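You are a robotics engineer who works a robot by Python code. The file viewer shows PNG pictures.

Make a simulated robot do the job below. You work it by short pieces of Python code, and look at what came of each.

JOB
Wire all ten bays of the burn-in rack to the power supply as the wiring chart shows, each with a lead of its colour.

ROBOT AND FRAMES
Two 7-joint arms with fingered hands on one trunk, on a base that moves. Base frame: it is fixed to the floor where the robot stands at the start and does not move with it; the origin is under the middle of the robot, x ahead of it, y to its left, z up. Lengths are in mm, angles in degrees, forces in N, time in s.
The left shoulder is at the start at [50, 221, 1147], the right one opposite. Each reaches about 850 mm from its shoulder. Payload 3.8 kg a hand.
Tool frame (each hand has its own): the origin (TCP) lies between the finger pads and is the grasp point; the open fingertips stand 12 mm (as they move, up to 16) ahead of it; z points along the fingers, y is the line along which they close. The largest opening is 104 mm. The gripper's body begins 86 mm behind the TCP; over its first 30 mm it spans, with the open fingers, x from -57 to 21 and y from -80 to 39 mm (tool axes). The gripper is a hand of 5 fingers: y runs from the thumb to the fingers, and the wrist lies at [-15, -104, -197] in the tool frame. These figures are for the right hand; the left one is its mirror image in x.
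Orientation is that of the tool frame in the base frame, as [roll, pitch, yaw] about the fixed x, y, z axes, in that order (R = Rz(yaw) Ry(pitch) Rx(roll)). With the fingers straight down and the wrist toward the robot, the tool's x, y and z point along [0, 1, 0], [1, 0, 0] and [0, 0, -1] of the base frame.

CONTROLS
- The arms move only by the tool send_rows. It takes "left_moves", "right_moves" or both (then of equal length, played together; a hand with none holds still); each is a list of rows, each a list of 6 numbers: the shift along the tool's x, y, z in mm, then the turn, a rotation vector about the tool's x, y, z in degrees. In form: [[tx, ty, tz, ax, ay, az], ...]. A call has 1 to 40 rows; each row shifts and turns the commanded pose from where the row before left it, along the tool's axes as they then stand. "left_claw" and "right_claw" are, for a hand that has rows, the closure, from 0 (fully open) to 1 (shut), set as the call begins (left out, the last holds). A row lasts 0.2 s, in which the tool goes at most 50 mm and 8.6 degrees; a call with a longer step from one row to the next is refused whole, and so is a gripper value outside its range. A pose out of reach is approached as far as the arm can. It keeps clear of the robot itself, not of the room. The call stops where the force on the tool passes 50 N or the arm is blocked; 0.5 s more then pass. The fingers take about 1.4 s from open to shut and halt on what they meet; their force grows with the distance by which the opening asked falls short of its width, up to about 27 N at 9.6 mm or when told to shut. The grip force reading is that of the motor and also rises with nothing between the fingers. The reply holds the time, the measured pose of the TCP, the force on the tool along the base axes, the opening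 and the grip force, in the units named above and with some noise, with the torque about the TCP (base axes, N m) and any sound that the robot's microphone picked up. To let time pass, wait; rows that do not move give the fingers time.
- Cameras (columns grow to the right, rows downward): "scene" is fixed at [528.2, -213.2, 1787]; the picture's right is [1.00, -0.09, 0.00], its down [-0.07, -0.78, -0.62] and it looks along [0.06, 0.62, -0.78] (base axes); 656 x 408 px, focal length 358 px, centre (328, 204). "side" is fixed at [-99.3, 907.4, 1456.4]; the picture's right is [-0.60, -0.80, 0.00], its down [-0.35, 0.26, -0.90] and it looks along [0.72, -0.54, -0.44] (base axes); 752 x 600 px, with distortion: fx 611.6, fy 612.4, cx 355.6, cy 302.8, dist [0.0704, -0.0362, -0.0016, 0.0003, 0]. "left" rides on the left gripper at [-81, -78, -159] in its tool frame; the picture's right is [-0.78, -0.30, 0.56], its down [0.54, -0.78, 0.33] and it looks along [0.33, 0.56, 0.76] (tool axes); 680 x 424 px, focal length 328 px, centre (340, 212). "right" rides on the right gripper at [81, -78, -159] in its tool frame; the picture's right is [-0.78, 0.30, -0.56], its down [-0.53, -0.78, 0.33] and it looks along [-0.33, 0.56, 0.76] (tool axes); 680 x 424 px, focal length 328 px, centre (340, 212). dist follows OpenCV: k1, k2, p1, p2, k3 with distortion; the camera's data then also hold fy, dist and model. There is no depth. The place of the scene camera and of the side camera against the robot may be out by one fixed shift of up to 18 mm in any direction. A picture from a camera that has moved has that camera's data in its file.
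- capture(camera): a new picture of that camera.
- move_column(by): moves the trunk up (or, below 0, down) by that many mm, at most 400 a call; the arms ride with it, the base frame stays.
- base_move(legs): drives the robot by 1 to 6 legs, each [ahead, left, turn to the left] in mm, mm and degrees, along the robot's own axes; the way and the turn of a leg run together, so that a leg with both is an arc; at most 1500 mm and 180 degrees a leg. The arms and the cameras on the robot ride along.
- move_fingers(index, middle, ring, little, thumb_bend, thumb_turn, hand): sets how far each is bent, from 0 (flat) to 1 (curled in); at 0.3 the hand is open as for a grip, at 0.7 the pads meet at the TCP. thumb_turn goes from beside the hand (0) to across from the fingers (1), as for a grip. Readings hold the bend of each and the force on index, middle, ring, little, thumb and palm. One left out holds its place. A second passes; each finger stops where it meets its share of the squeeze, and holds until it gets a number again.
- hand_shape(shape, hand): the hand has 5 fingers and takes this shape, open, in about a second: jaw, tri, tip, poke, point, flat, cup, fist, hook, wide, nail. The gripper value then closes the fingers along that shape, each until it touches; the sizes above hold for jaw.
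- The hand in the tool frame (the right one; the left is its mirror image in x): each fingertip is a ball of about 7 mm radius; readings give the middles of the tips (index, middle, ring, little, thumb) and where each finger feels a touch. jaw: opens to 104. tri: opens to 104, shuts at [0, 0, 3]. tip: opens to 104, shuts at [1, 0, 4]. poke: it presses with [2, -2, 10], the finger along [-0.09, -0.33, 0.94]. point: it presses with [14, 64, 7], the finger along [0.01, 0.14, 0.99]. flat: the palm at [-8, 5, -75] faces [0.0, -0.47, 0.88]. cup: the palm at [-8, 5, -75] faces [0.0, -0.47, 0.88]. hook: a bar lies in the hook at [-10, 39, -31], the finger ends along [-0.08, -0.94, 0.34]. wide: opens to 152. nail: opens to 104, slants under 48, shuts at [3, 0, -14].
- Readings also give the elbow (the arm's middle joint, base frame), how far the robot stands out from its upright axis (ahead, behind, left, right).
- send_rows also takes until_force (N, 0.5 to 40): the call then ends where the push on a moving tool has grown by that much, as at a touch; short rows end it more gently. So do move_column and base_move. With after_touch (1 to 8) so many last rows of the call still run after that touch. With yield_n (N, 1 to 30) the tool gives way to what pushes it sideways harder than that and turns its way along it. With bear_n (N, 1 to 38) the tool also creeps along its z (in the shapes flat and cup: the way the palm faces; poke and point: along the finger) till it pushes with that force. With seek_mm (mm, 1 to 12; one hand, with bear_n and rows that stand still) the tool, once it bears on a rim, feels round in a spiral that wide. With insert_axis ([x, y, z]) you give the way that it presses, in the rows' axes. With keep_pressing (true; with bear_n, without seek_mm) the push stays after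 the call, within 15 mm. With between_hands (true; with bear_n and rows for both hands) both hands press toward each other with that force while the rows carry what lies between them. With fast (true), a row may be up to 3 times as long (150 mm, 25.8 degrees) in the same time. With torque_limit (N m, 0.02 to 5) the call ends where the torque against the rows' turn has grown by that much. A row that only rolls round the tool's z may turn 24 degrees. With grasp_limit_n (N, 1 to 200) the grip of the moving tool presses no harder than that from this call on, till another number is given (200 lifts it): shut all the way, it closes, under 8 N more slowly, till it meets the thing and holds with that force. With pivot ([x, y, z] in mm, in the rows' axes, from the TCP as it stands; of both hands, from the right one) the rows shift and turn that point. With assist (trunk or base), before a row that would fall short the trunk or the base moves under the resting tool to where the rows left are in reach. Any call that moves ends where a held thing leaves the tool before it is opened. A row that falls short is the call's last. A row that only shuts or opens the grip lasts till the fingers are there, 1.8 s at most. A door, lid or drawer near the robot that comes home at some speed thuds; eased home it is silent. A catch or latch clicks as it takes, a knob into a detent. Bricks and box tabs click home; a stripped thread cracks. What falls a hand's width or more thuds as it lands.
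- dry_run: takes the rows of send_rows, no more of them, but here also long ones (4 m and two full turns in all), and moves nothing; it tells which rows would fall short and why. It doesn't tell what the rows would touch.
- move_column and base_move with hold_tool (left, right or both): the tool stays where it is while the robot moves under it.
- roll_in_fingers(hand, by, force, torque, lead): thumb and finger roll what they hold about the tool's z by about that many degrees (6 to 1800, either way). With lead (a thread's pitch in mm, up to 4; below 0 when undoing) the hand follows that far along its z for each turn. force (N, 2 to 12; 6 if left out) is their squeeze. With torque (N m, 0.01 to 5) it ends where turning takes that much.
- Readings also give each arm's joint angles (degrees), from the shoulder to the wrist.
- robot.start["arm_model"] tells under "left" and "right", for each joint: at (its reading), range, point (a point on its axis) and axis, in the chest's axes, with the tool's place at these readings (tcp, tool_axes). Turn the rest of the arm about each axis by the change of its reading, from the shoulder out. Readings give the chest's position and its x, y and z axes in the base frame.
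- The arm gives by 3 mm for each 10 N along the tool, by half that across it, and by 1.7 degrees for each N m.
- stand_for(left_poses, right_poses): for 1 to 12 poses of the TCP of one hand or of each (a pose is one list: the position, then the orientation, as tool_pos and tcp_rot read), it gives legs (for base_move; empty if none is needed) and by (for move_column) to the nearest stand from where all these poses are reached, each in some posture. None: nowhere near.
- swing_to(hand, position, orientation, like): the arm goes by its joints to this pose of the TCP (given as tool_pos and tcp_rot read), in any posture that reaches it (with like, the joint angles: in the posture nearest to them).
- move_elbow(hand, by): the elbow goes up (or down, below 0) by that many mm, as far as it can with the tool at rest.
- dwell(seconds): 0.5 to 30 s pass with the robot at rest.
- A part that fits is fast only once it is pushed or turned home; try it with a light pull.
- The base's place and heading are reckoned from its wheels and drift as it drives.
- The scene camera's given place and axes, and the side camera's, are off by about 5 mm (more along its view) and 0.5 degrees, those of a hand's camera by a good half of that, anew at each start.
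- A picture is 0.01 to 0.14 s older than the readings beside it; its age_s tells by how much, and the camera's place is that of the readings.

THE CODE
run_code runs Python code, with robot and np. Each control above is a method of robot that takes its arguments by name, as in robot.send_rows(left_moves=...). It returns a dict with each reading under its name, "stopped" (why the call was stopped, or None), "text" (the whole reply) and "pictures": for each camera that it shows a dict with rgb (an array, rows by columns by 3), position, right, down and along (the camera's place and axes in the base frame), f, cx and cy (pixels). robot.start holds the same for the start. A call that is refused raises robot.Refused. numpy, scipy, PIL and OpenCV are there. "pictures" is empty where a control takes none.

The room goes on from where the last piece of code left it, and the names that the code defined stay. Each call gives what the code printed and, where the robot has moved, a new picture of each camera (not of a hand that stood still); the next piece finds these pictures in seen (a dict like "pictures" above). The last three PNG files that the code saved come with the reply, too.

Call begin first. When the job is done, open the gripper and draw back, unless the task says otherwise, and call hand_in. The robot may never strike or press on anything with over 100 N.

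Request:
begin()

```text
The code runs in /workdir/runs/start0.
time_s: 0.0
left_tool_pos: [392.6, 418.5, 1258.0]
left_tcp_rot: [180.0, 0.0, 90.0]
left_ft_force: [0.3, -0.5, -0.5]
left_wrist_torque: [-0.01, 0.0, 0.0]
left_width: 103.7
left_grip_force: 0.1
left_shape: jaw
left_bend: [0.3, 0.3, 0.3, 0.3, 0.3, 0.97]
left_finger forces: [0.1, 0.0, 0.0, 0.1, 0.0, 0.1]
left_fingertips: [[-6.6, 58.3, 3.3], [10.9, 58.9, 3.8], [28.2, 60.4, -0.4], [42.7, 57.4, -18.4], [-1.0, -59.6, 2.2]]
left_joint angles: [24.5, 104.4, 28.3, 100.4, 104.6, -94.3, 16.9]
left_elbow: [49.1, 499.8, 1236.0]
right_tool_pos: [427.3, 58.2, 1273.8]
right_tcp_rot: [180.0, 0.0, 90.0]
right_ft_force: [0.2, 0.2, -0.1]
right_wrist_torque: [-0.03, 0.0, 0.02]
right_width: 103.7
right_grip_force: 0.0
right_shape: jaw
right_bend: [0.3, 0.3, 0.3, 0.3, 0.3, 0.97]
right_finger forces: [0.1, 0.0, 0.1, 0.0, 0.0, 0.0]
right_fingertips: [[6.3, 58.3, 2.5], [-11.1, 58.9, 4.5], [-27.6, 59.0, -0.2], [-43.0, 57.0, -19.2], [-0.7, -58.5, 2.5]]
right_joint angles: [128.8, 9.3, -66.7, 84.8, -98.7, 111.4, -107.5]
right_elbow: [297.1, -241.5, 1305.2]
trunk travel left (down, up): [-225.0, 231.0]
robot x, y, heading: [-2.8, -4.9, 0.1]
stands out: [503.0, 316.0, 568.0, 312.0]
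chest position: [9.5, -0.2, 1153.7]
chest axes: [[0.99, 0.0, -0.141], [0.0, 1.0, -0.0001], [0.141, 0.0001, 0.99]]
at 0 s; pictures: scene, right, left, side
```

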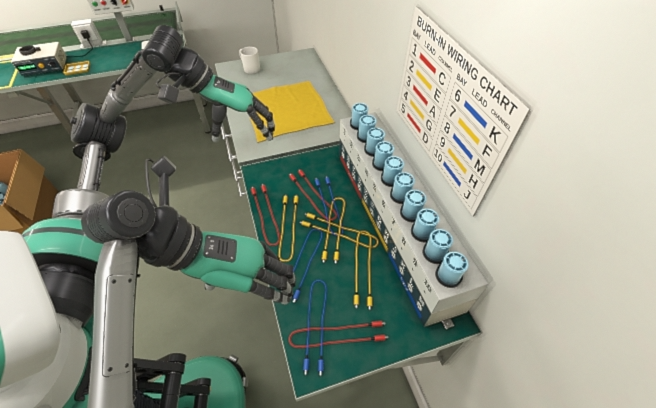

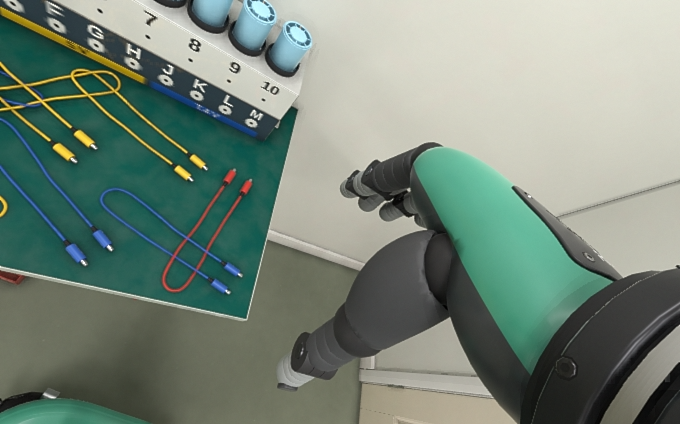

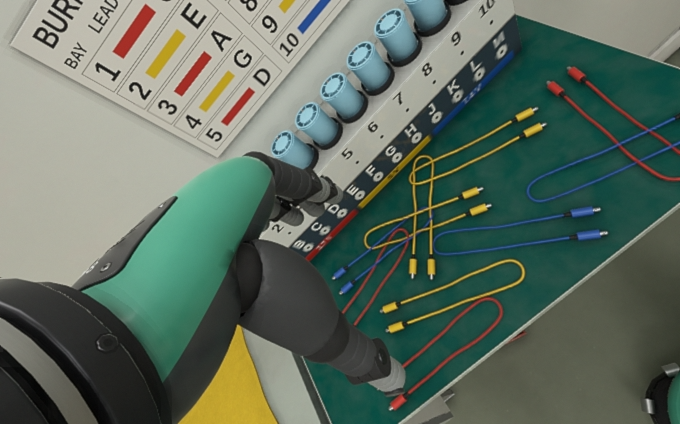

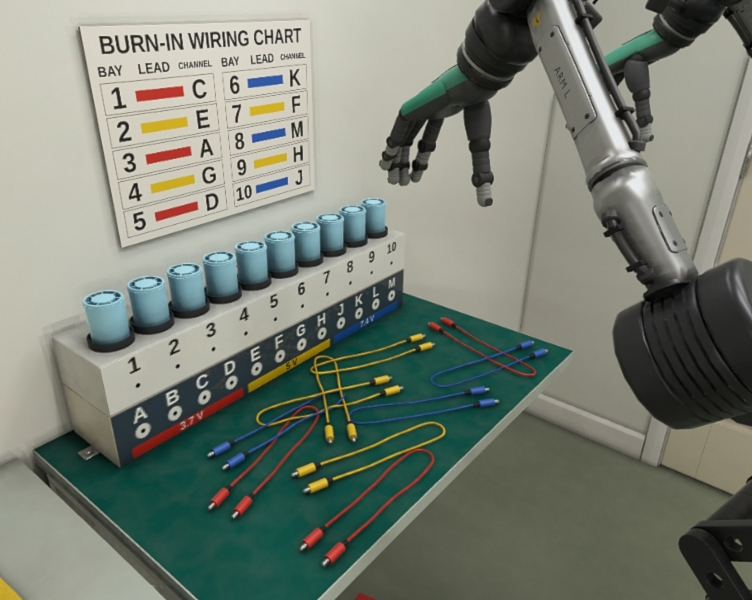

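```python
import numpy as np, cv2, json
from PIL import Image
print(robot.start.keys())
for k,v in robot.start['pictures'].items():
    print(k, {a:(b if a!='rgb' else b.shape) for a,b in v.items()})
print(robot.start['arm_model'])
def crop(p,box,s,name):
    im=Image.fromarray(p['rgb']).crop(box)
    im=im.resize((int(im.width*s),int(im.height*s)),Image.BICUBIC); im.save(name)
P0=robot.start['pictures']
crop(P0['side'],(20,180,600,600),2.5,'a.png')
crop(P0['scene'],(220,80,500,408),4,'b.png')
crop(P0['left'],(280,0,680,424),3,'c.png')
```

```text
dict_keys(['stopped', 'text', 'time_s', 'left_tool_pos', 'left_tcp_rot', 'left_ft_force', 'left_wrist_torque', 'left_width', 'left_grip_force', 'left_shape', 'left_bend', 'left_finger forces', 'left_fingertips', 'left_joint angles', 'left_elbow', 'right_tool_pos', 'right_tcp_rot', 'right_ft_force', 'right_wrist_torque', 'right_width', 'right_grip_force', 'right_shape', 'right_bend', 'right_finger forces', 'right_fingertips', 'right_joint angles', 'right_elbow', 'trunk travel left (down, up)', 'robot x, y, heading', 'stands out', 'chest position', 'chest axes', 'pictures', 'arm_model'])
scene {'position': array([ 528.2, -213.2, 1787. ]), 'right': array([ 0.9959, -0.0907,  0.    ]), 'down': array([-0.071 , -0.78  , -0.6218]), 'along': array([ 0.0564,  0.6192, -0.7832]), 'f': 357.5, 'cx': 328.0, 'cy': 204.0, 'age_s': 0.022, 'rgb': (408, 656, 3)}
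right {'position': array([ 348.4,  139.8, 1434.4]), 'right': array([ 0.2979, -0.7755,  0.5568]), 'down': array([-0.7765, -0.5361, -0.3312]), 'along': array([ 0.5553, -0.3336, -0.7618]), 'f': 328.3, 'cx': 340.0, 'cy': 212.0, 'age_s': 0.023, 'rgb': (424, 680, 3)}
left {'position': array([ 314.4,  337.8, 1416.5]), 'right': array([-0.2977, -0.7756, -0.5567]), 'down': array([-0.7769,  0.5358, -0.3308]), 'along': array([ 0.5548,  0.334 , -0.762 ]), 'f': 328.3, 'cx': 340.0, 'cy': 212.0, 'age_s': 0.021, 'rgb': (424, 680, 3)}
side {'position': array([ -99.3,  907.4, 1456.4]), 'right': array([-0.5983, -0.8012,  0.    ]), 'down': array([-0.354 ,  0.2644, -0.8971]), 'along': array([ 0.7188, -0.5368, -0.4419]), 'f': 611.6, 'cx': 355.6, 'cy': 302.8, 'fy': 612.4, 'dist': array([ 0.0704, -0.0362, -0.0016,  0.0003,  0.    ]), 'model': 'radial', 'age_s': 0.042, 'rgb': (600, 752, 3)}
{'left': {'at': [24.49, 104.45, 28.27, 100.36, 104.62, -94.31, 16.9], 'range': [[-66.0, 170.0], [-23.0, 147.0], [-147.0, 147.0], [2.0, 144.0], [-164.0, 164.0], [-115.0, 115.0], [-172.0, 172.0]], 'point': [[39.7, 151.9, 0.3], [39.7, 220.9, 0.3], [30.7, 305.8, 20.2], [27.6, 500.2, 89.7], [92.9, 497.3, 177.0], [231.2, 432.5, 339.6], [270.1, 432.5, 300.8]], 'axis': [[0.0, -1.0, -0.0001], [0.91, 0.0, 0.4147], [0.1035, -0.9683, -0.2272], [0.7846, 0.2198, -0.5797], [-0.6199, 0.2905, -0.7289], [-0.2059, -0.9566, -0.2061], [-0.7085, 0.0004, 0.7057]], 'slides': [False, False, False, False, False, False, False], 'tcp': [362.4, 417.4, 159.0], 'tool_axes': [[0.0008, 1.0, 0.0002], [0.99, -0.0008, 0.1411], [0.1411, 0.0001, -0.99]]}, 'right': {'at': [128.8, 9.33, -66.72, 84.81, -98.75, 111.42, -107.46], 'range': [[-66.0, 170.0], [-23.0, 147.0], [-147.0, 147.0], [2.0, 144.0], [-164.0, 164.0], [-115.0, 115.0], [-172.0, 172.0]],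 'point': [[39.7, -152.2, 0.2], [39.7, -221.3, 0.2], [107.1, -235.5, 54.4], [260.4, -241.8, 192.7], [276.9, -155.8, 257.6], [263.2, 42.2, 359.3], [302.2, 42.2, 320.5]], 'axis': [[0.0, -1.0, -0.0001], [0.6267, 0.0001, -0.7793], [0.7689, -0.1623, 0.6184], [-0.6256, -0.3901, 0.6756], [-0.0615, 0.888, 0.4558], [-0.6735, 0.3001, -0.6755], [0.7082, 0.0002, -0.706]], 'slides': [False, False, False, False, False, False, False], 'tcp': [394.4, 57.3, 178.7], 'tool_axes': [[-0.0001, 1.0, 0.0002], [0.9901, 0.0001, 0.1407], [0.1407, 0.0002, -0.9901]]}}
at 0 s; pictures: a.png, b.png, c.png
```

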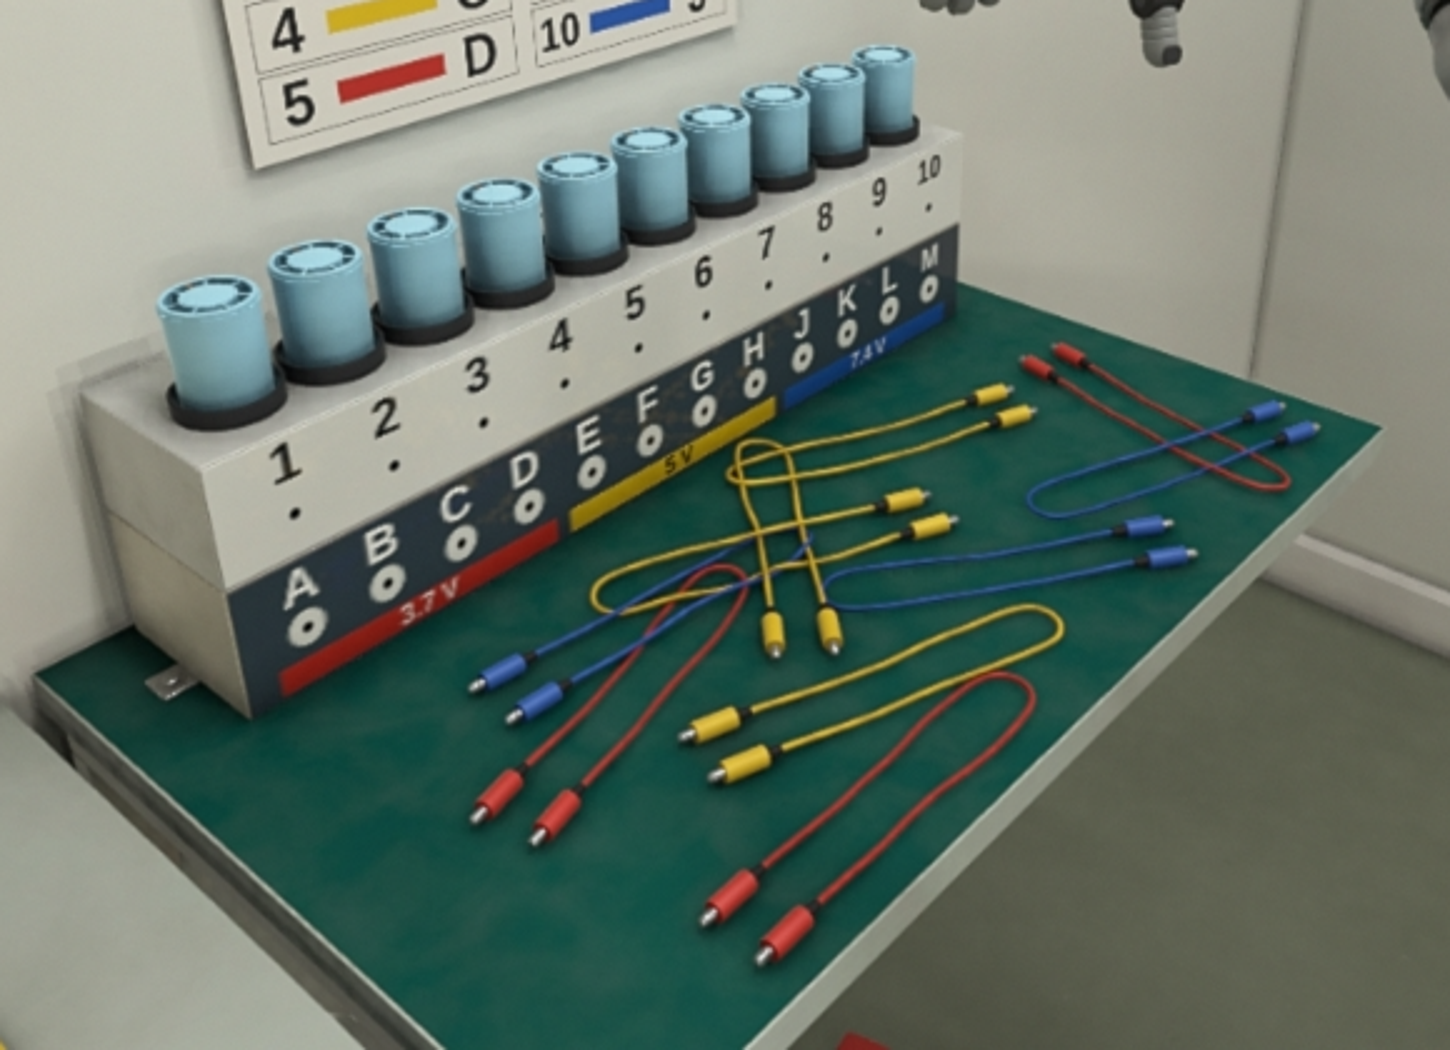

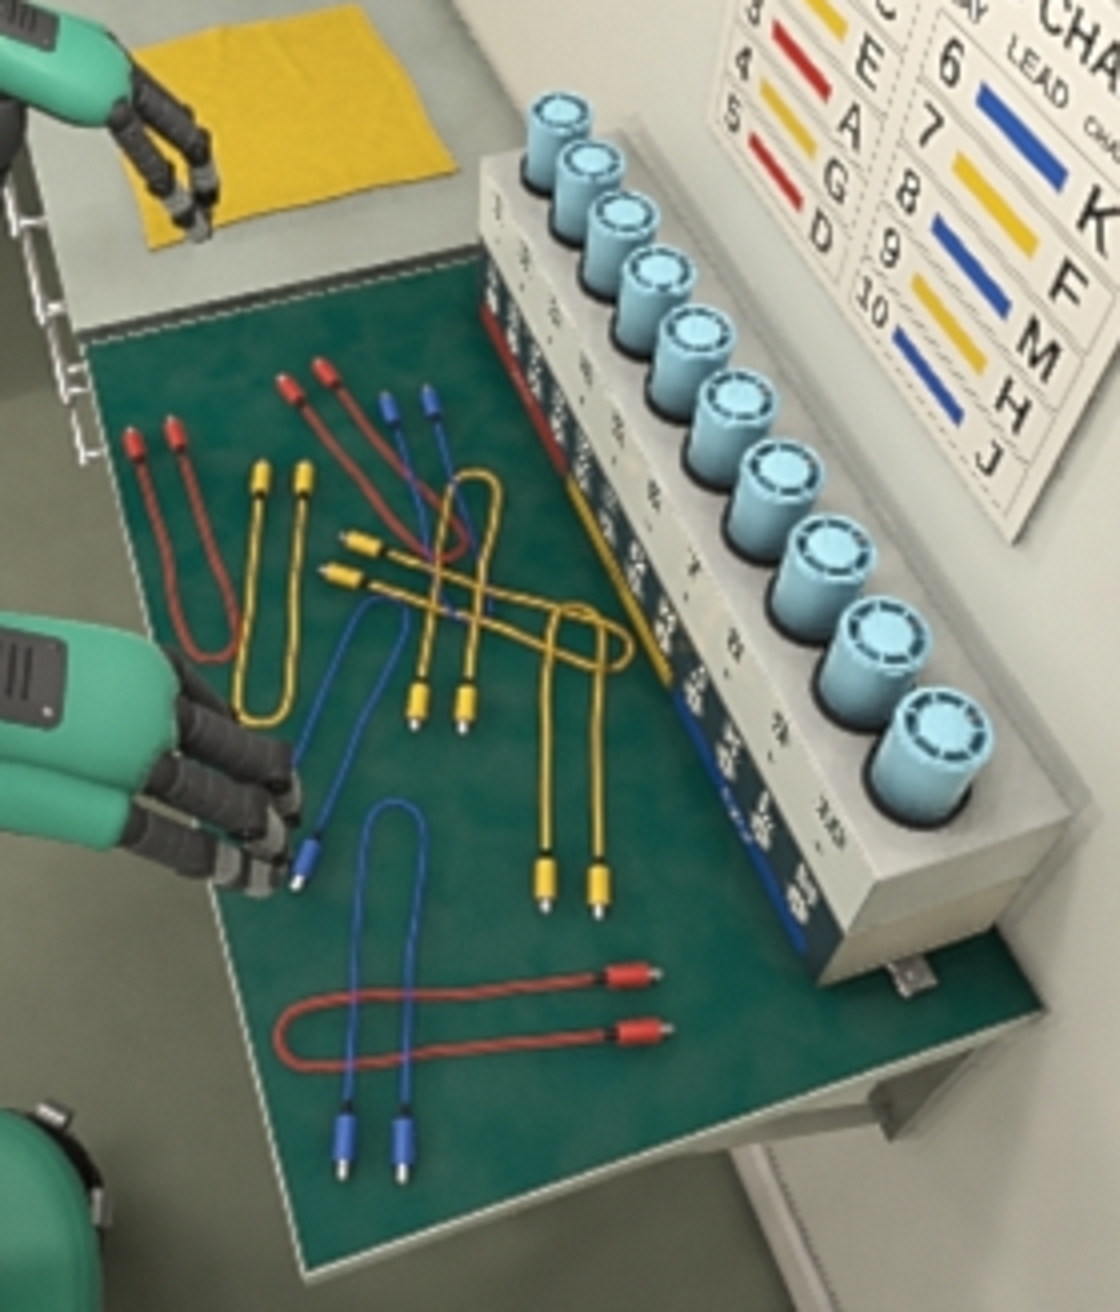

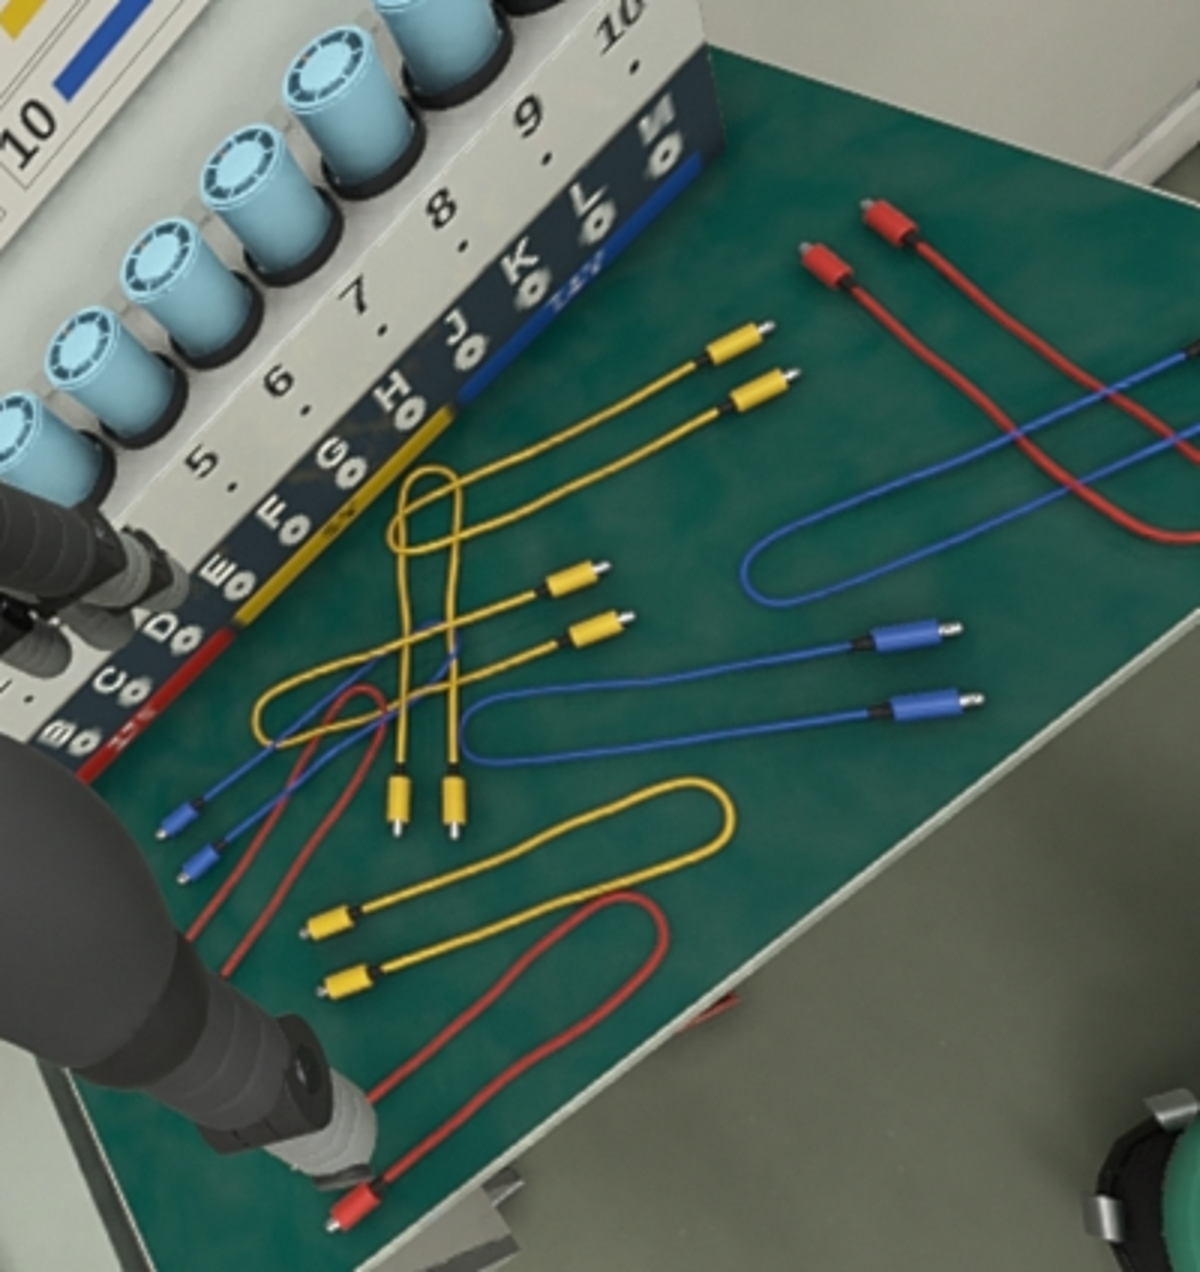

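```python
lib=r'''
import numpy as np, cv2, time
from PIL import Image, ImageDraw
from scipy.spatial.transform import Rotation as Rot
from scipy.optimize import least_squares
np.set_printoptions(precision=2,suppress=True,linewidth=150)
A=np.array
def unit(v): v=A(v,float); return v/np.linalg.norm(v)
def camR(p):
    M=np.stack([p['right'],p['down'],p['along']],1); u,s,vt=np.linalg.svd(M); return u@vt
def Kof(p): return A([[p['f'],0,p['cx']],[0,p.get('fy',p['f']),p['cy']],[0,0,1.]])
def ray(p,uv):
    if 'dist' in p:
        n=cv2.undistortPoints(A([[uv]],float),Kof(p),A(p['dist'],float))[0,0]
    else: n=[(uv[0]-p['cx'])/p['f'],(uv[1]-p['cy'])/p['f']]
    return A(p['position'],float),unit(camR(p)@A([n[0],n[1],1.]))
def proj(p,X):
    X=A(X,float); one=X.ndim==1
    c=(np.atleast_2d(X)-p['position'])@camR(p)
    if 'dist' in p:
        o=cv2.projectPoints(c,np.zeros(3),np.zeros(3),Kof(p),A(p['dist'],float))[0][:,0]
    else: o=c[:,:2]/c[:,2:]*p['f']+[p['cx'],p['cy']]
    return o[0] if one else o
def tri(obs):
    M=np.zeros((3,3));b=np.zeros(3);rs=[ray(p,uv) for p,uv in obs]
    for o,d in rs:
        Q=np.eye(3)-np.outer(d,d);M+=Q;b+=Q@o
    X=np.linalg.solve(M,b)
    return X,A([np.linalg.norm(np.cross(X-o,d)) for o,d in rs])
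def onplane(p,uv,n,c):
    o,d=ray(p,uv); n=A(n,float); return o+d*(c-o@n)/(d@n)
def onz(p,uv,z): return onplane(p,uv,[0,0,1],z)
def crop(p,box,s,name,grid=20,marks=None):
    rgb=p['rgb'] if isinstance(p,dict) else p
    box=[int(round(b)) for b in box]
    im=Image.fromarray(rgb).crop(box)
    im=im.resize((int(im.width*s),int(im.height*s)),Image.BICUBIC)
    d=ImageDraw.Draw(im)
    if grid:
        for x in range((box[0]//grid+1)*grid,box[2],grid):
            X=(x-box[0]+.5)*s; d.line([X,0,X,8],fill=(255,0,255)); d.text((X+2,8),str(x),fill=(255,0,255))
        for y in range((box[1]//grid+1)*grid,box[3],grid):
            Y=(y-box[1]+.5)*s; d.line([0,Y,8,Y],fill=(255,0,255)); d.text((10,Y-5),str(y),fill=(255,0,255))
    if marks is not None:
        for m in marks:
            X=(m[0]-box[0]+.5)*s;Y=(m[1]-box[1]+.5)*s
            d.line([X-5,Y,X+5,Y],fill=(255,0,255));d.line([X,Y-5,X,Y+5],fill=(255,0,255))
    if name: im.save(name)
    return im
def Rof(rpy): return Rot.from_euler('xyz',rpy,degrees=True).as_matrix()
def rpy(R): return Rot.from_matrix(R).as_euler('xyz',degrees=True)
'''
exec(lib)
crop(P0['right'],(0,0,320,330),4,'a.png')
crop(P0['left'],(280,0,560,290),4.5,'b.png')
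crop(P0['side'],(90,230,430,480),4,'c.png')
```

```text
at 0 s; pictures: a.png, b.png, c.png
```

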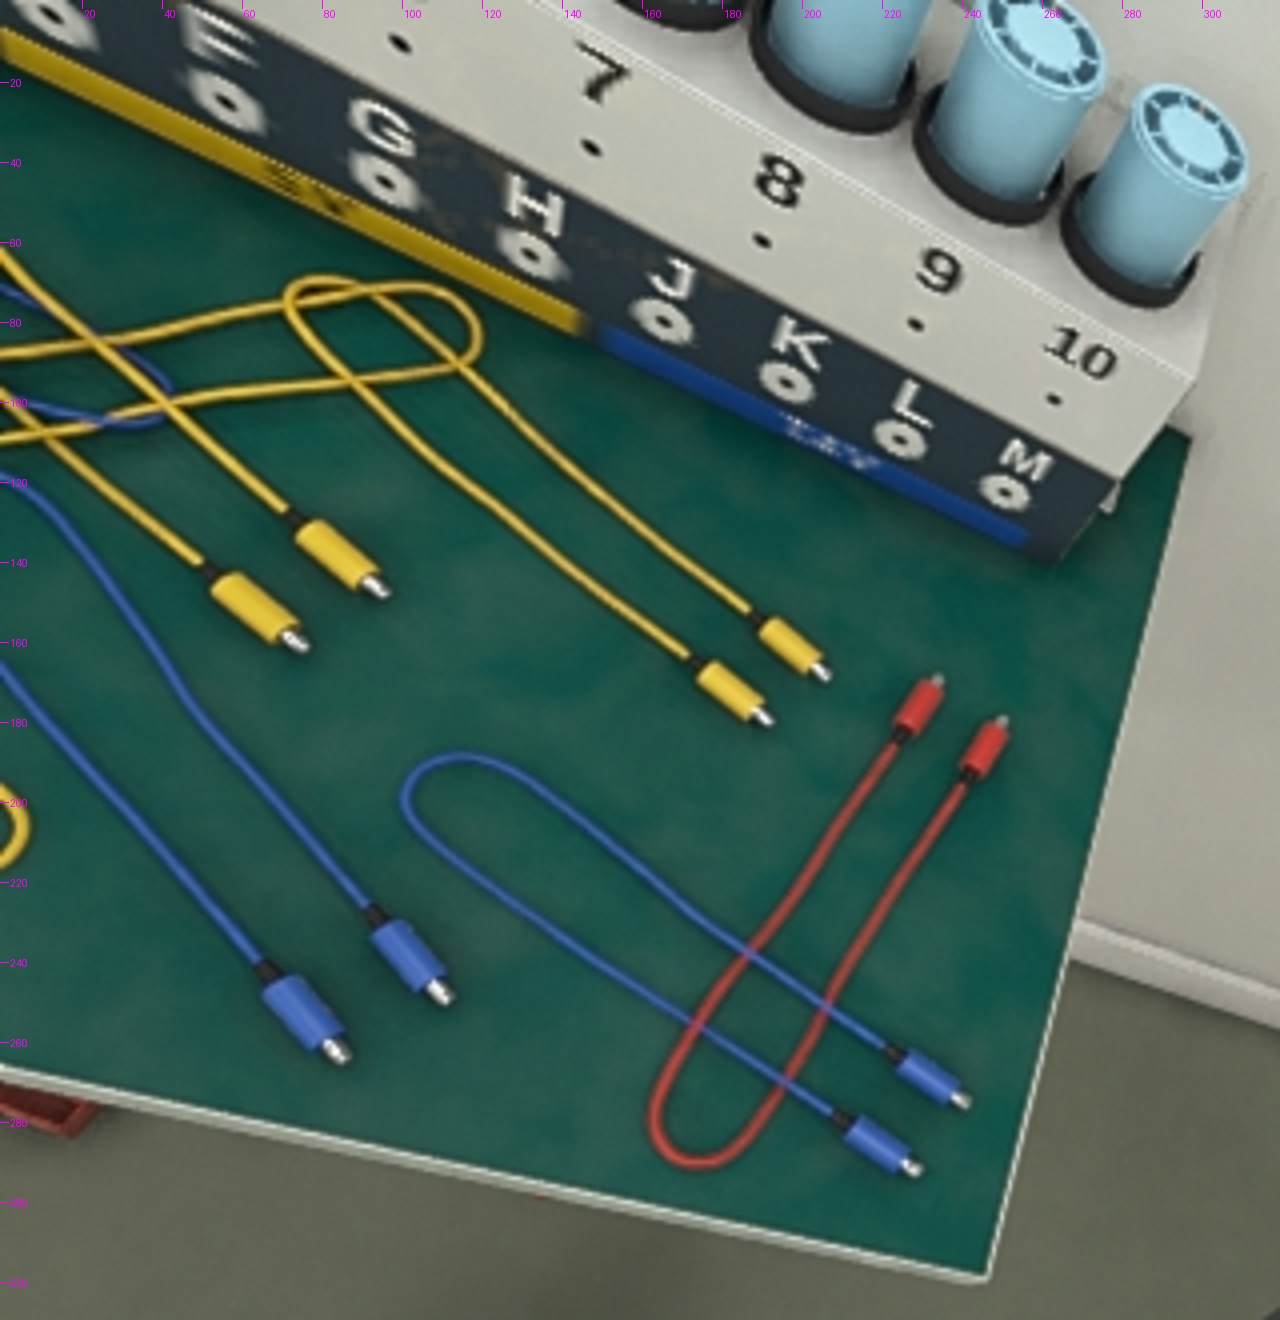

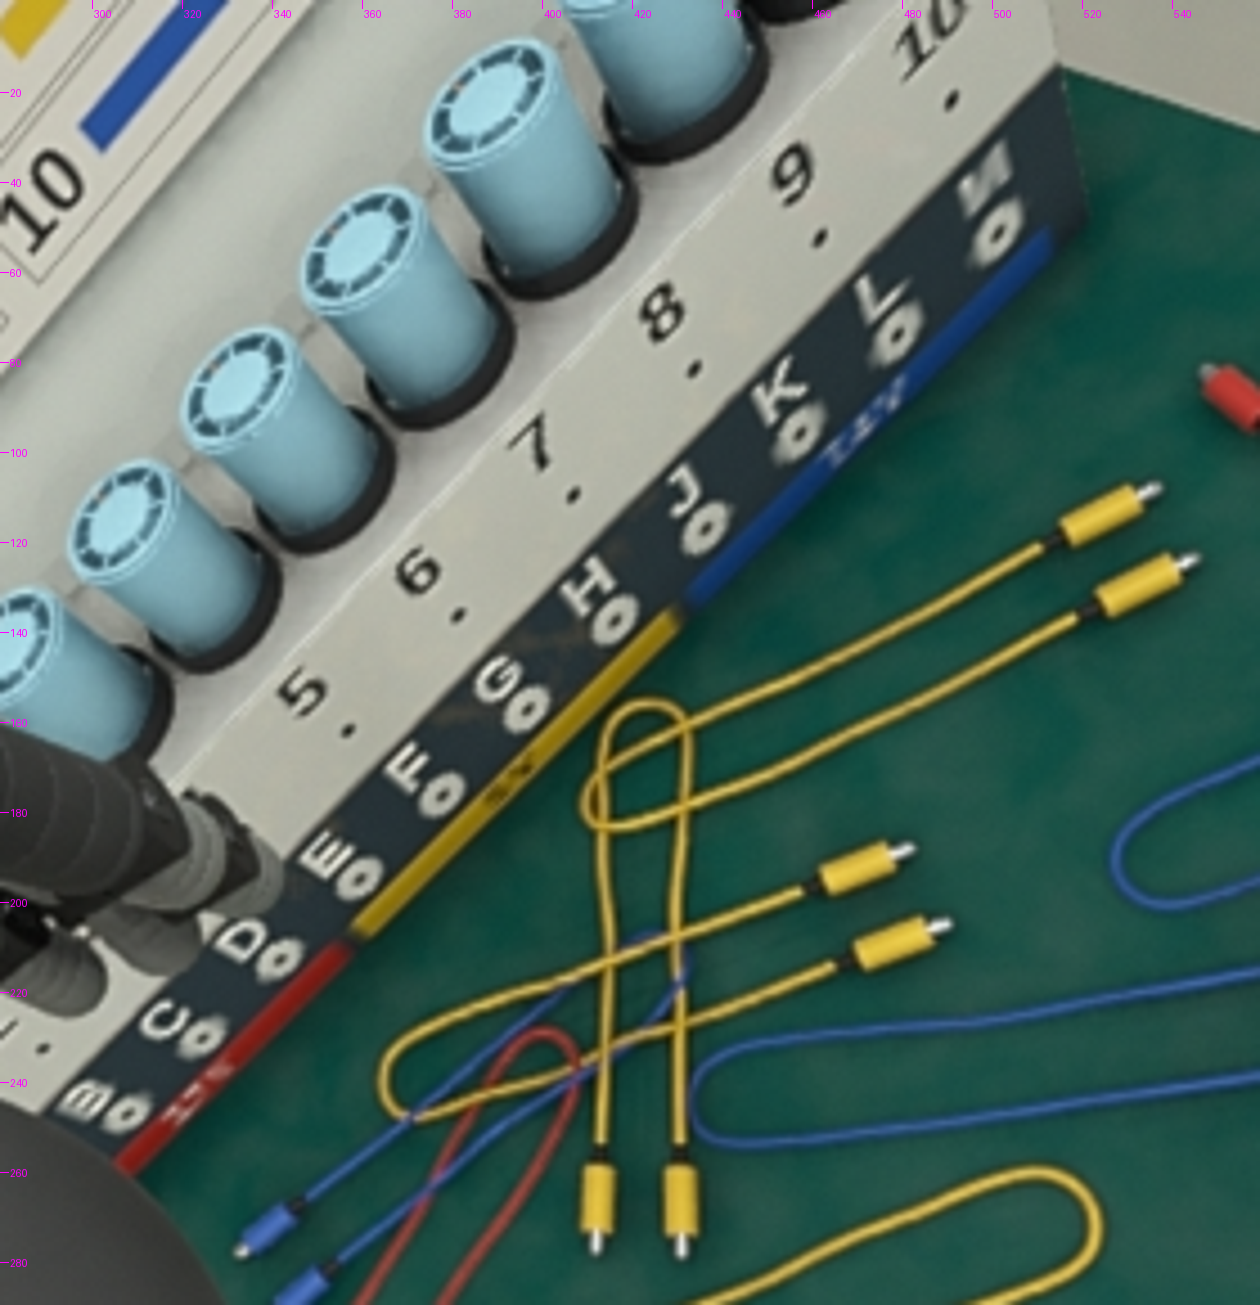

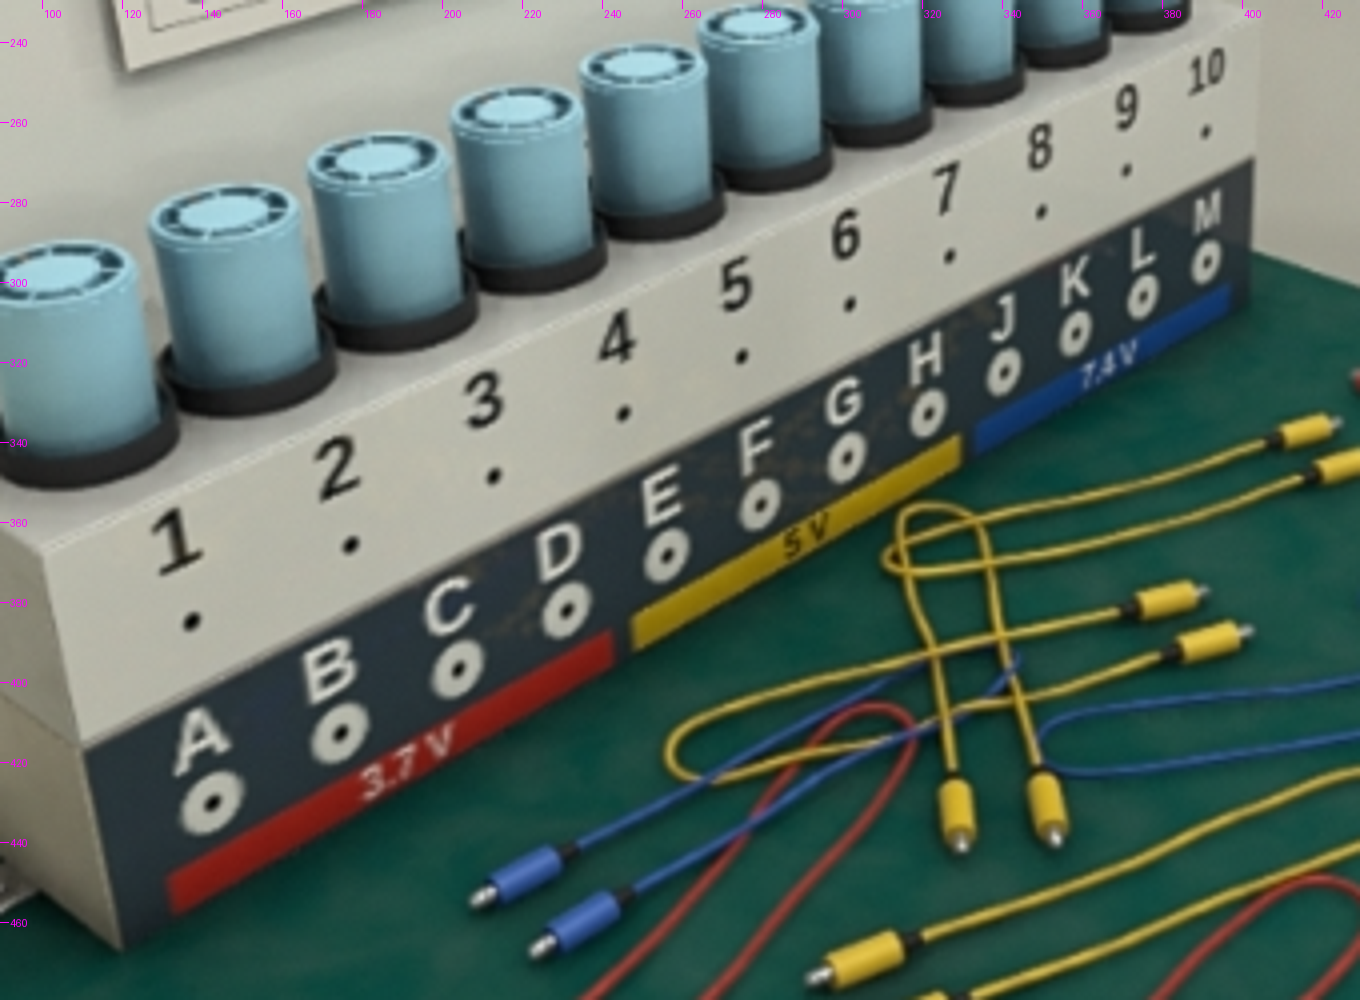

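```python
def un(box,s,pts): return {k:(box[0]+v[0]/s-.5,box[1]+v[1]/s-.5) for k,v in pts.items()}
oR=un((0,0),4,{'6':(401,43),'7':(591,147),'8':(762,240),'9':(916,324),'10':(1054,399),'E':(50,12),'F':(227,101),'G':(385,181),'H':(530,253),'J':(663,321),'K':(787,383),'L':(900,440),'M':(1005,492),
 'p1':(829,677),'p2':(772,722),'p3':(388,594),'p4':(307,648)})
oL=un((280,0),4.5,{'2':(43,1048),'5':(348,730),'6':(458,615),'7':(573,494),'8':(694,369),'9':(820,237),'10':(951,100),'B':(126,1113),'C':(200,1037),'D':(279,959),'E':(359,878),'F':(442,795),'G':(527,710),'H':(614,621),'J':(705,529),'K':(799,433),'L':(897,334),'M':(997,232),
 'p1':(1160,486),'p2':(1198,558),'p3':(913,849),'p4':(950,923)})
oS=un((90,230),4,{'1':(191,621),'2':(350,544),'3':(493,475),'4':(623,413),'5':(741,356),'6':(850,303),'7':(949,256),'8':(1041,211),'9':(1126,170),'10':(1205,131),'A':(212,803),'B':(340,734),'C':(457,670),'D':(567,610),'E':(666,555),'F':(760,504),'G':(846,457),'H':(927,413),'J':(1004,371),'K':(1075,333),'L':(1142,296),'M':(1206,261),'p1':(1341,422),'p3':(1207,592),'p4':(1252,631)})
for k in oR:
    if k in oL:
        X,e=tri([(P0['right'],oR[k]),(P0['left'],oL[k])]); 
        s=''
        if k in oS: s=(proj(P0['side'],X)-oS[k], tri([(P0['side'],oS[k]),(P0['left'],oL[k]),(P0['right'],oR[k])]))
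        print(k,X,e,s)
for k in oL:
    if k in oS: print(k,*tri([(P0['side'],oS[k]),(P0['left'],oL[k])]))
```

```text
6 [728.91 404.94 974.94] [5.41 5.41] (array([0.82, 0.87]), (array([729.36, 405.22, 975.4 ]), array([1.4 , 6.09, 4.73])))
7 [742.68 343.37 975.41] [5.06 5.06] (array([0.53, 0.71]), (array([742.86, 343.53, 975.94]), array([1.07, 5.58, 4.54])))
8 [757.47 281.85 974.51] [5.12 5.12] (array([-0.15,  1.4 ]), (array([755.96, 281.8 , 976.91]), array([1.14, 5.7 , 4.59])))
9 [772.79 219.92 973.44] [4.91 4.91] (array([-0.72,  1.79]), (array([769.68, 220.1 , 977.36]), array([1.05, 5.48, 4.47])))
10 [788.03 158.21 972.45] [4.78 4.78] (array([-1.3 ,  2.38]), (array([782.71, 159.11, 978.48]), array([1.13, 5.47, 4.4 ])))
E [701.3  510.54 906.  ] [5.61 5.61] (array([ 3.94, -2.8 ]), (array([706.69, 514.58, 898.99]), array([0.95, 6.16, 5.36])))
F [714.64 460.45 903.49] [5.65 5.65] (array([ 2.29, -1.3 ]), (array([717.94, 462.44, 899.56]), array([0.87, 6.09, 5.31])))
G [726.87 410.1  902.24] [5.57 5.57] (array([ 1.54, -0.41]), (array([728.99, 411.14, 900.12]), array([1.  , 6.06, 5.12])))
H [739.41 359.51 901.56] [5.45 5.45] (array([0.69, 0.06]), (array([740.26, 359.86, 900.94]), array([0.67, 5.77, 5.14])))
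J [751.55 308.39 900.66] [5.11 5.11] (array([-0.03,  0.79]), (array([750.81, 308.33, 902.09]), array([0.66, 5.44, 4.8 ])))
K [764.66 256.89 899.36] [4.91 4.91] (array([-0.5 ,  1.05]), (array([762.82, 256.81, 901.95]), array([0.47, 5.16, 4.71])))
L [776.   205.45 899.77] [4.75 4.75] (array([-0.49,  1.2 ]), (array([773.82, 205.64, 902.79]), array([0.6 , 5.07, 4.49])))
M [788.57 154.23 899.19] [4.67 4.67] (array([-1.12,  1.58]), (array([784.57, 154.84, 904.05]), array([0.5 , 4.93, 4.58])))
p1 [665.42 170.06 867.08] [4.8 4.8] (array([-1.52, -0.19]), (array([663.85, 169.75, 868.2 ]), array([1.82, 4.01, 5.63])))
p2 [631.8  177.89 865.1 ] [4.96 4.96] 
p3 [590.97 315.28 866.67] [5.39 5.39] (array([-0.67, -1.64]), (array([591.23, 315.2 , 864.31]), array([1.67, 4.59, 6.21])))
p4 [555.9  320.08 868.83] [4.86 4.86] (array([-0.9 , -2.47]), (array([556.25, 320.03, 865.24]), array([2.28, 3.77, 6.01])))
2 [674.1  654.55 969.95] [4.48 4.48]
5 [713.63 467.28 973.25] [3.9 3.9]
6 [725.74 405.53 975.29] [3.62 3.62]
7 [739.17 344.07 975.99] [3.19 3.19]
8 [751.   283.23 977.87] [3.17 3.17]
9 [763.59 222.58 979.2 ] [2.86 2.86]
10 [774.89 163.25 981.58] [2.63 2.63]
B [671.48 669.95 894.09] [3.5 3.5]
C [682.78 618.12 895.16] [3.23 3.23]
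D [693.32 565.49 896.39] [3.38 3.38]
E [704.82 513.85 897.2 ] [3.5 3.5]
F [715.21 462.05 898.55] [3.41 3.41]
G [725.74 411.08 899.69] [3.44 3.44]
H [736.43 360.18 901.  ] [3.09 3.09]
J [746.33 309.26 902.91] [2.84 2.84]
K [757.75 258.31 903.32] [2.51 2.51]
L [768.36 207.69 904.59] [2.49 2.49]
M [777.94 157.99 906.72] [2.1 2.1]
p1 [659.   171.18 869.54] [0.74 0.74]
p3 [587.33 315.22 864.44] [1.29 1.29]
p4 [552.95 319.66 864.89] [0.64 0.64]
at 0 s; pictures: none, as the robot has not moved
```

```python
r=robot.hand_shape(shape='tip',hand='left'); print(r['text'])
r=robot.hand_shape(shape='nail',hand='right')
for c in [0.5,0.7,0.85,1.0]:
    r=robot.send_rows(left_moves=[[0]*6]*3,right_moves=[[0]*6]*3,left_claw=c,right_claw=c)
    for h in ['left','right']: print(c,h,r[h+'_width'],r[h+'_bend'],r[h+'_fingertips'],r[h+'_grip_force'])
print(r['pictures'].keys())
for uv in [(247,319),(297,109),(0,266)]: print(onz(P0['right'],uv,860))
for uv in [(35,451),(572,350),(322,598)]: print(onz(P0['side'],uv,860))
for uv in [(242,166),(296,398),(480,332)]: print(onz(P0['scene'],uv,860))
```

```text
time_s: 0.9
left_tool_pos: [392.5, 418.5, 1258.1]
left_tcp_rot: [180.0, 0.0, 90.0]
left_ft_force: [-0.1, -0.3, -0.5]
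left_wrist_torque: [-0.03, 0.01, -0.01]
left_width: 103.0
left_grip_force: 0.1
left_shape: tip
left_bend: [0.31, 0.9, 0.92, 0.92, 0.3, 0.97]
left_finger forces: [0.0, 0.1, 0.0, 0.0, 0.0, 0.0]
left_fingertips: [[-1.7, 57.8, 2.8], [9.3, -4.0, -42.0], [25.1, -7.9, -50.1], [36.6, -9.6, -56.2], [-1.0, -59.6, 2.2]]
left_joint angles: [24.5, 104.4, 28.3, 100.4, 104.6, -94.3, 16.9]
left_elbow: [49.1, 499.8, 1236.0]
right_tool_pos: [427.2, 58.2, 1273.9]
right_tcp_rot: [180.0, 0.0, 90.0]
right_ft_force: [-0.1, -0.3, -0.3]
right_wrist_torque: [-0.02, -0.04, 0.0]
right_width: 103.7
right_grip_force: 0.1
right_shape: jaw
right_bend: [0.3, 0.3, 0.3, 0.3, 0.3, 0.97]
right_finger forces: [0.0, 0.1, 0.0, 0.0, 0.0, 0.0]
right_fingertips: [[6.3, 58.3, 2.5], [-11.1, 58.9, 4.5], [-27.6, 59.0, -0.2], [-43.0, 57.0, -19.2], [-0.7, -58.5, 2.5]]
right_joint angles: [128.8, 9.3, -66.7, 84.8, -98.7, 111.4, -107.5]
right_elbow: [297.1, -241.5, 1305.2]
trunk travel left (down, up): [-225.0, 231.0]
robot x, y, heading: [-2.8, -4.9, 0.1]
stands out: [503.0, 316.0, 568.0, 312.0]
chest position: [9.4, -0.3, 1153.7]
chest axes: [[0.99, 0.0, -0.141], [0.0, 1.0, -0.0001], [0.141, 0.0001, 0.99]]
0.5 left 50.2 [0.5, 0.93, 0.95, 0.96, 0.51, 1.0] [[0.5, 32.8, 4.2], [8.4, -4.2, -46.9], [25.3, -7.9, -55.1], [36.3, -8.1, -62.4], [-0.2, -34.1, 2.9]] 0.1
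0.5 right 52.1 [0.57, 0.93, 0.95, 0.96, 0.38, 1.0] [[0.5, 32.9, -10.5], [-9.0, -4.0, -46.6], [-25.4, -7.7, -55.5], [-36.5, -8.4, -61.8], [0.4, -32.6, -12.0]] 0.2
0.7 left 29.5 [0.57, 0.93, 0.95, 0.96, 0.59, 1.0] [[0.2, 23.2, 4.0], [9.5, -4.7, -47.5], [25.3, -7.9, -55.1], [36.3, -8.1, -62.4], [0.5, -22.1, 2.9]] 0.2
0.7 right 31.8 [0.7, 0.93, 0.95, 0.96, 0.5, 1.0] [[1.8, 23.2, -13.7], [-9.0, -4.0, -46.6], [-25.4, -7.7, -55.5], [-37.2, -7.5, -61.6], [2.3, -23.6, -15.2]] 0.0
0.85 left 13.3 [0.63, 0.93, 0.95, 0.96, 0.65, 1.0] [[0.2, 13.7, 4.4], [9.1, -3.7, -47.0], [25.3, -7.9, -55.1], [37.2, -8.4, -62.0], [0.3, -15.5, 3.2]] 0.1
0.85 right 16.1 [0.73, 0.93, 0.95, 0.96, 0.5, 1.0] [[3.1, 15.1, -13.9], [-9.0, -4.0, -46.6], [-25.3, -7.5, -55.1], [-36.5, -7.8, -62.9], [3.6, -15.6, -15.1]] 0.0
1.0 left 0.1 [0.76, 1.0, 1.0, 1.0, 0.73, 1.0] [[-5.7, -12.7, -3.2], [9.0, -1.4, -57.0], [25.8, -4.2, -65.6], [37.4, -4.9, -69.7], [5.7, 8.1, -3.1]] 26.9
1.0 right 0.4 [0.77, 1.0, 1.0, 1.0, 0.51, 1.0] [[5.1, 3.3, -13.8], [-8.0, -1.4, -59.1], [-24.7, -3.8, -66.5], [-36.8, -5.2, -70.5], [2.0, -6.4, -16.0]] 26.7
dict_keys([])
[470.18 -21.59 860.  ]
[945.65  89.6  860.  ]
[397.5  297.03 860.  ]
[758.23 851.86 860.  ]
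[463.37 -24.21 860.  ]
[300.48 655.37 860.  ]
[301.18 722.61 860.  ]
[469.23 -44.39 860.  ]
[946.99  64.57 860.  ]
at 13 s; pictures: scene, right, left, side
```

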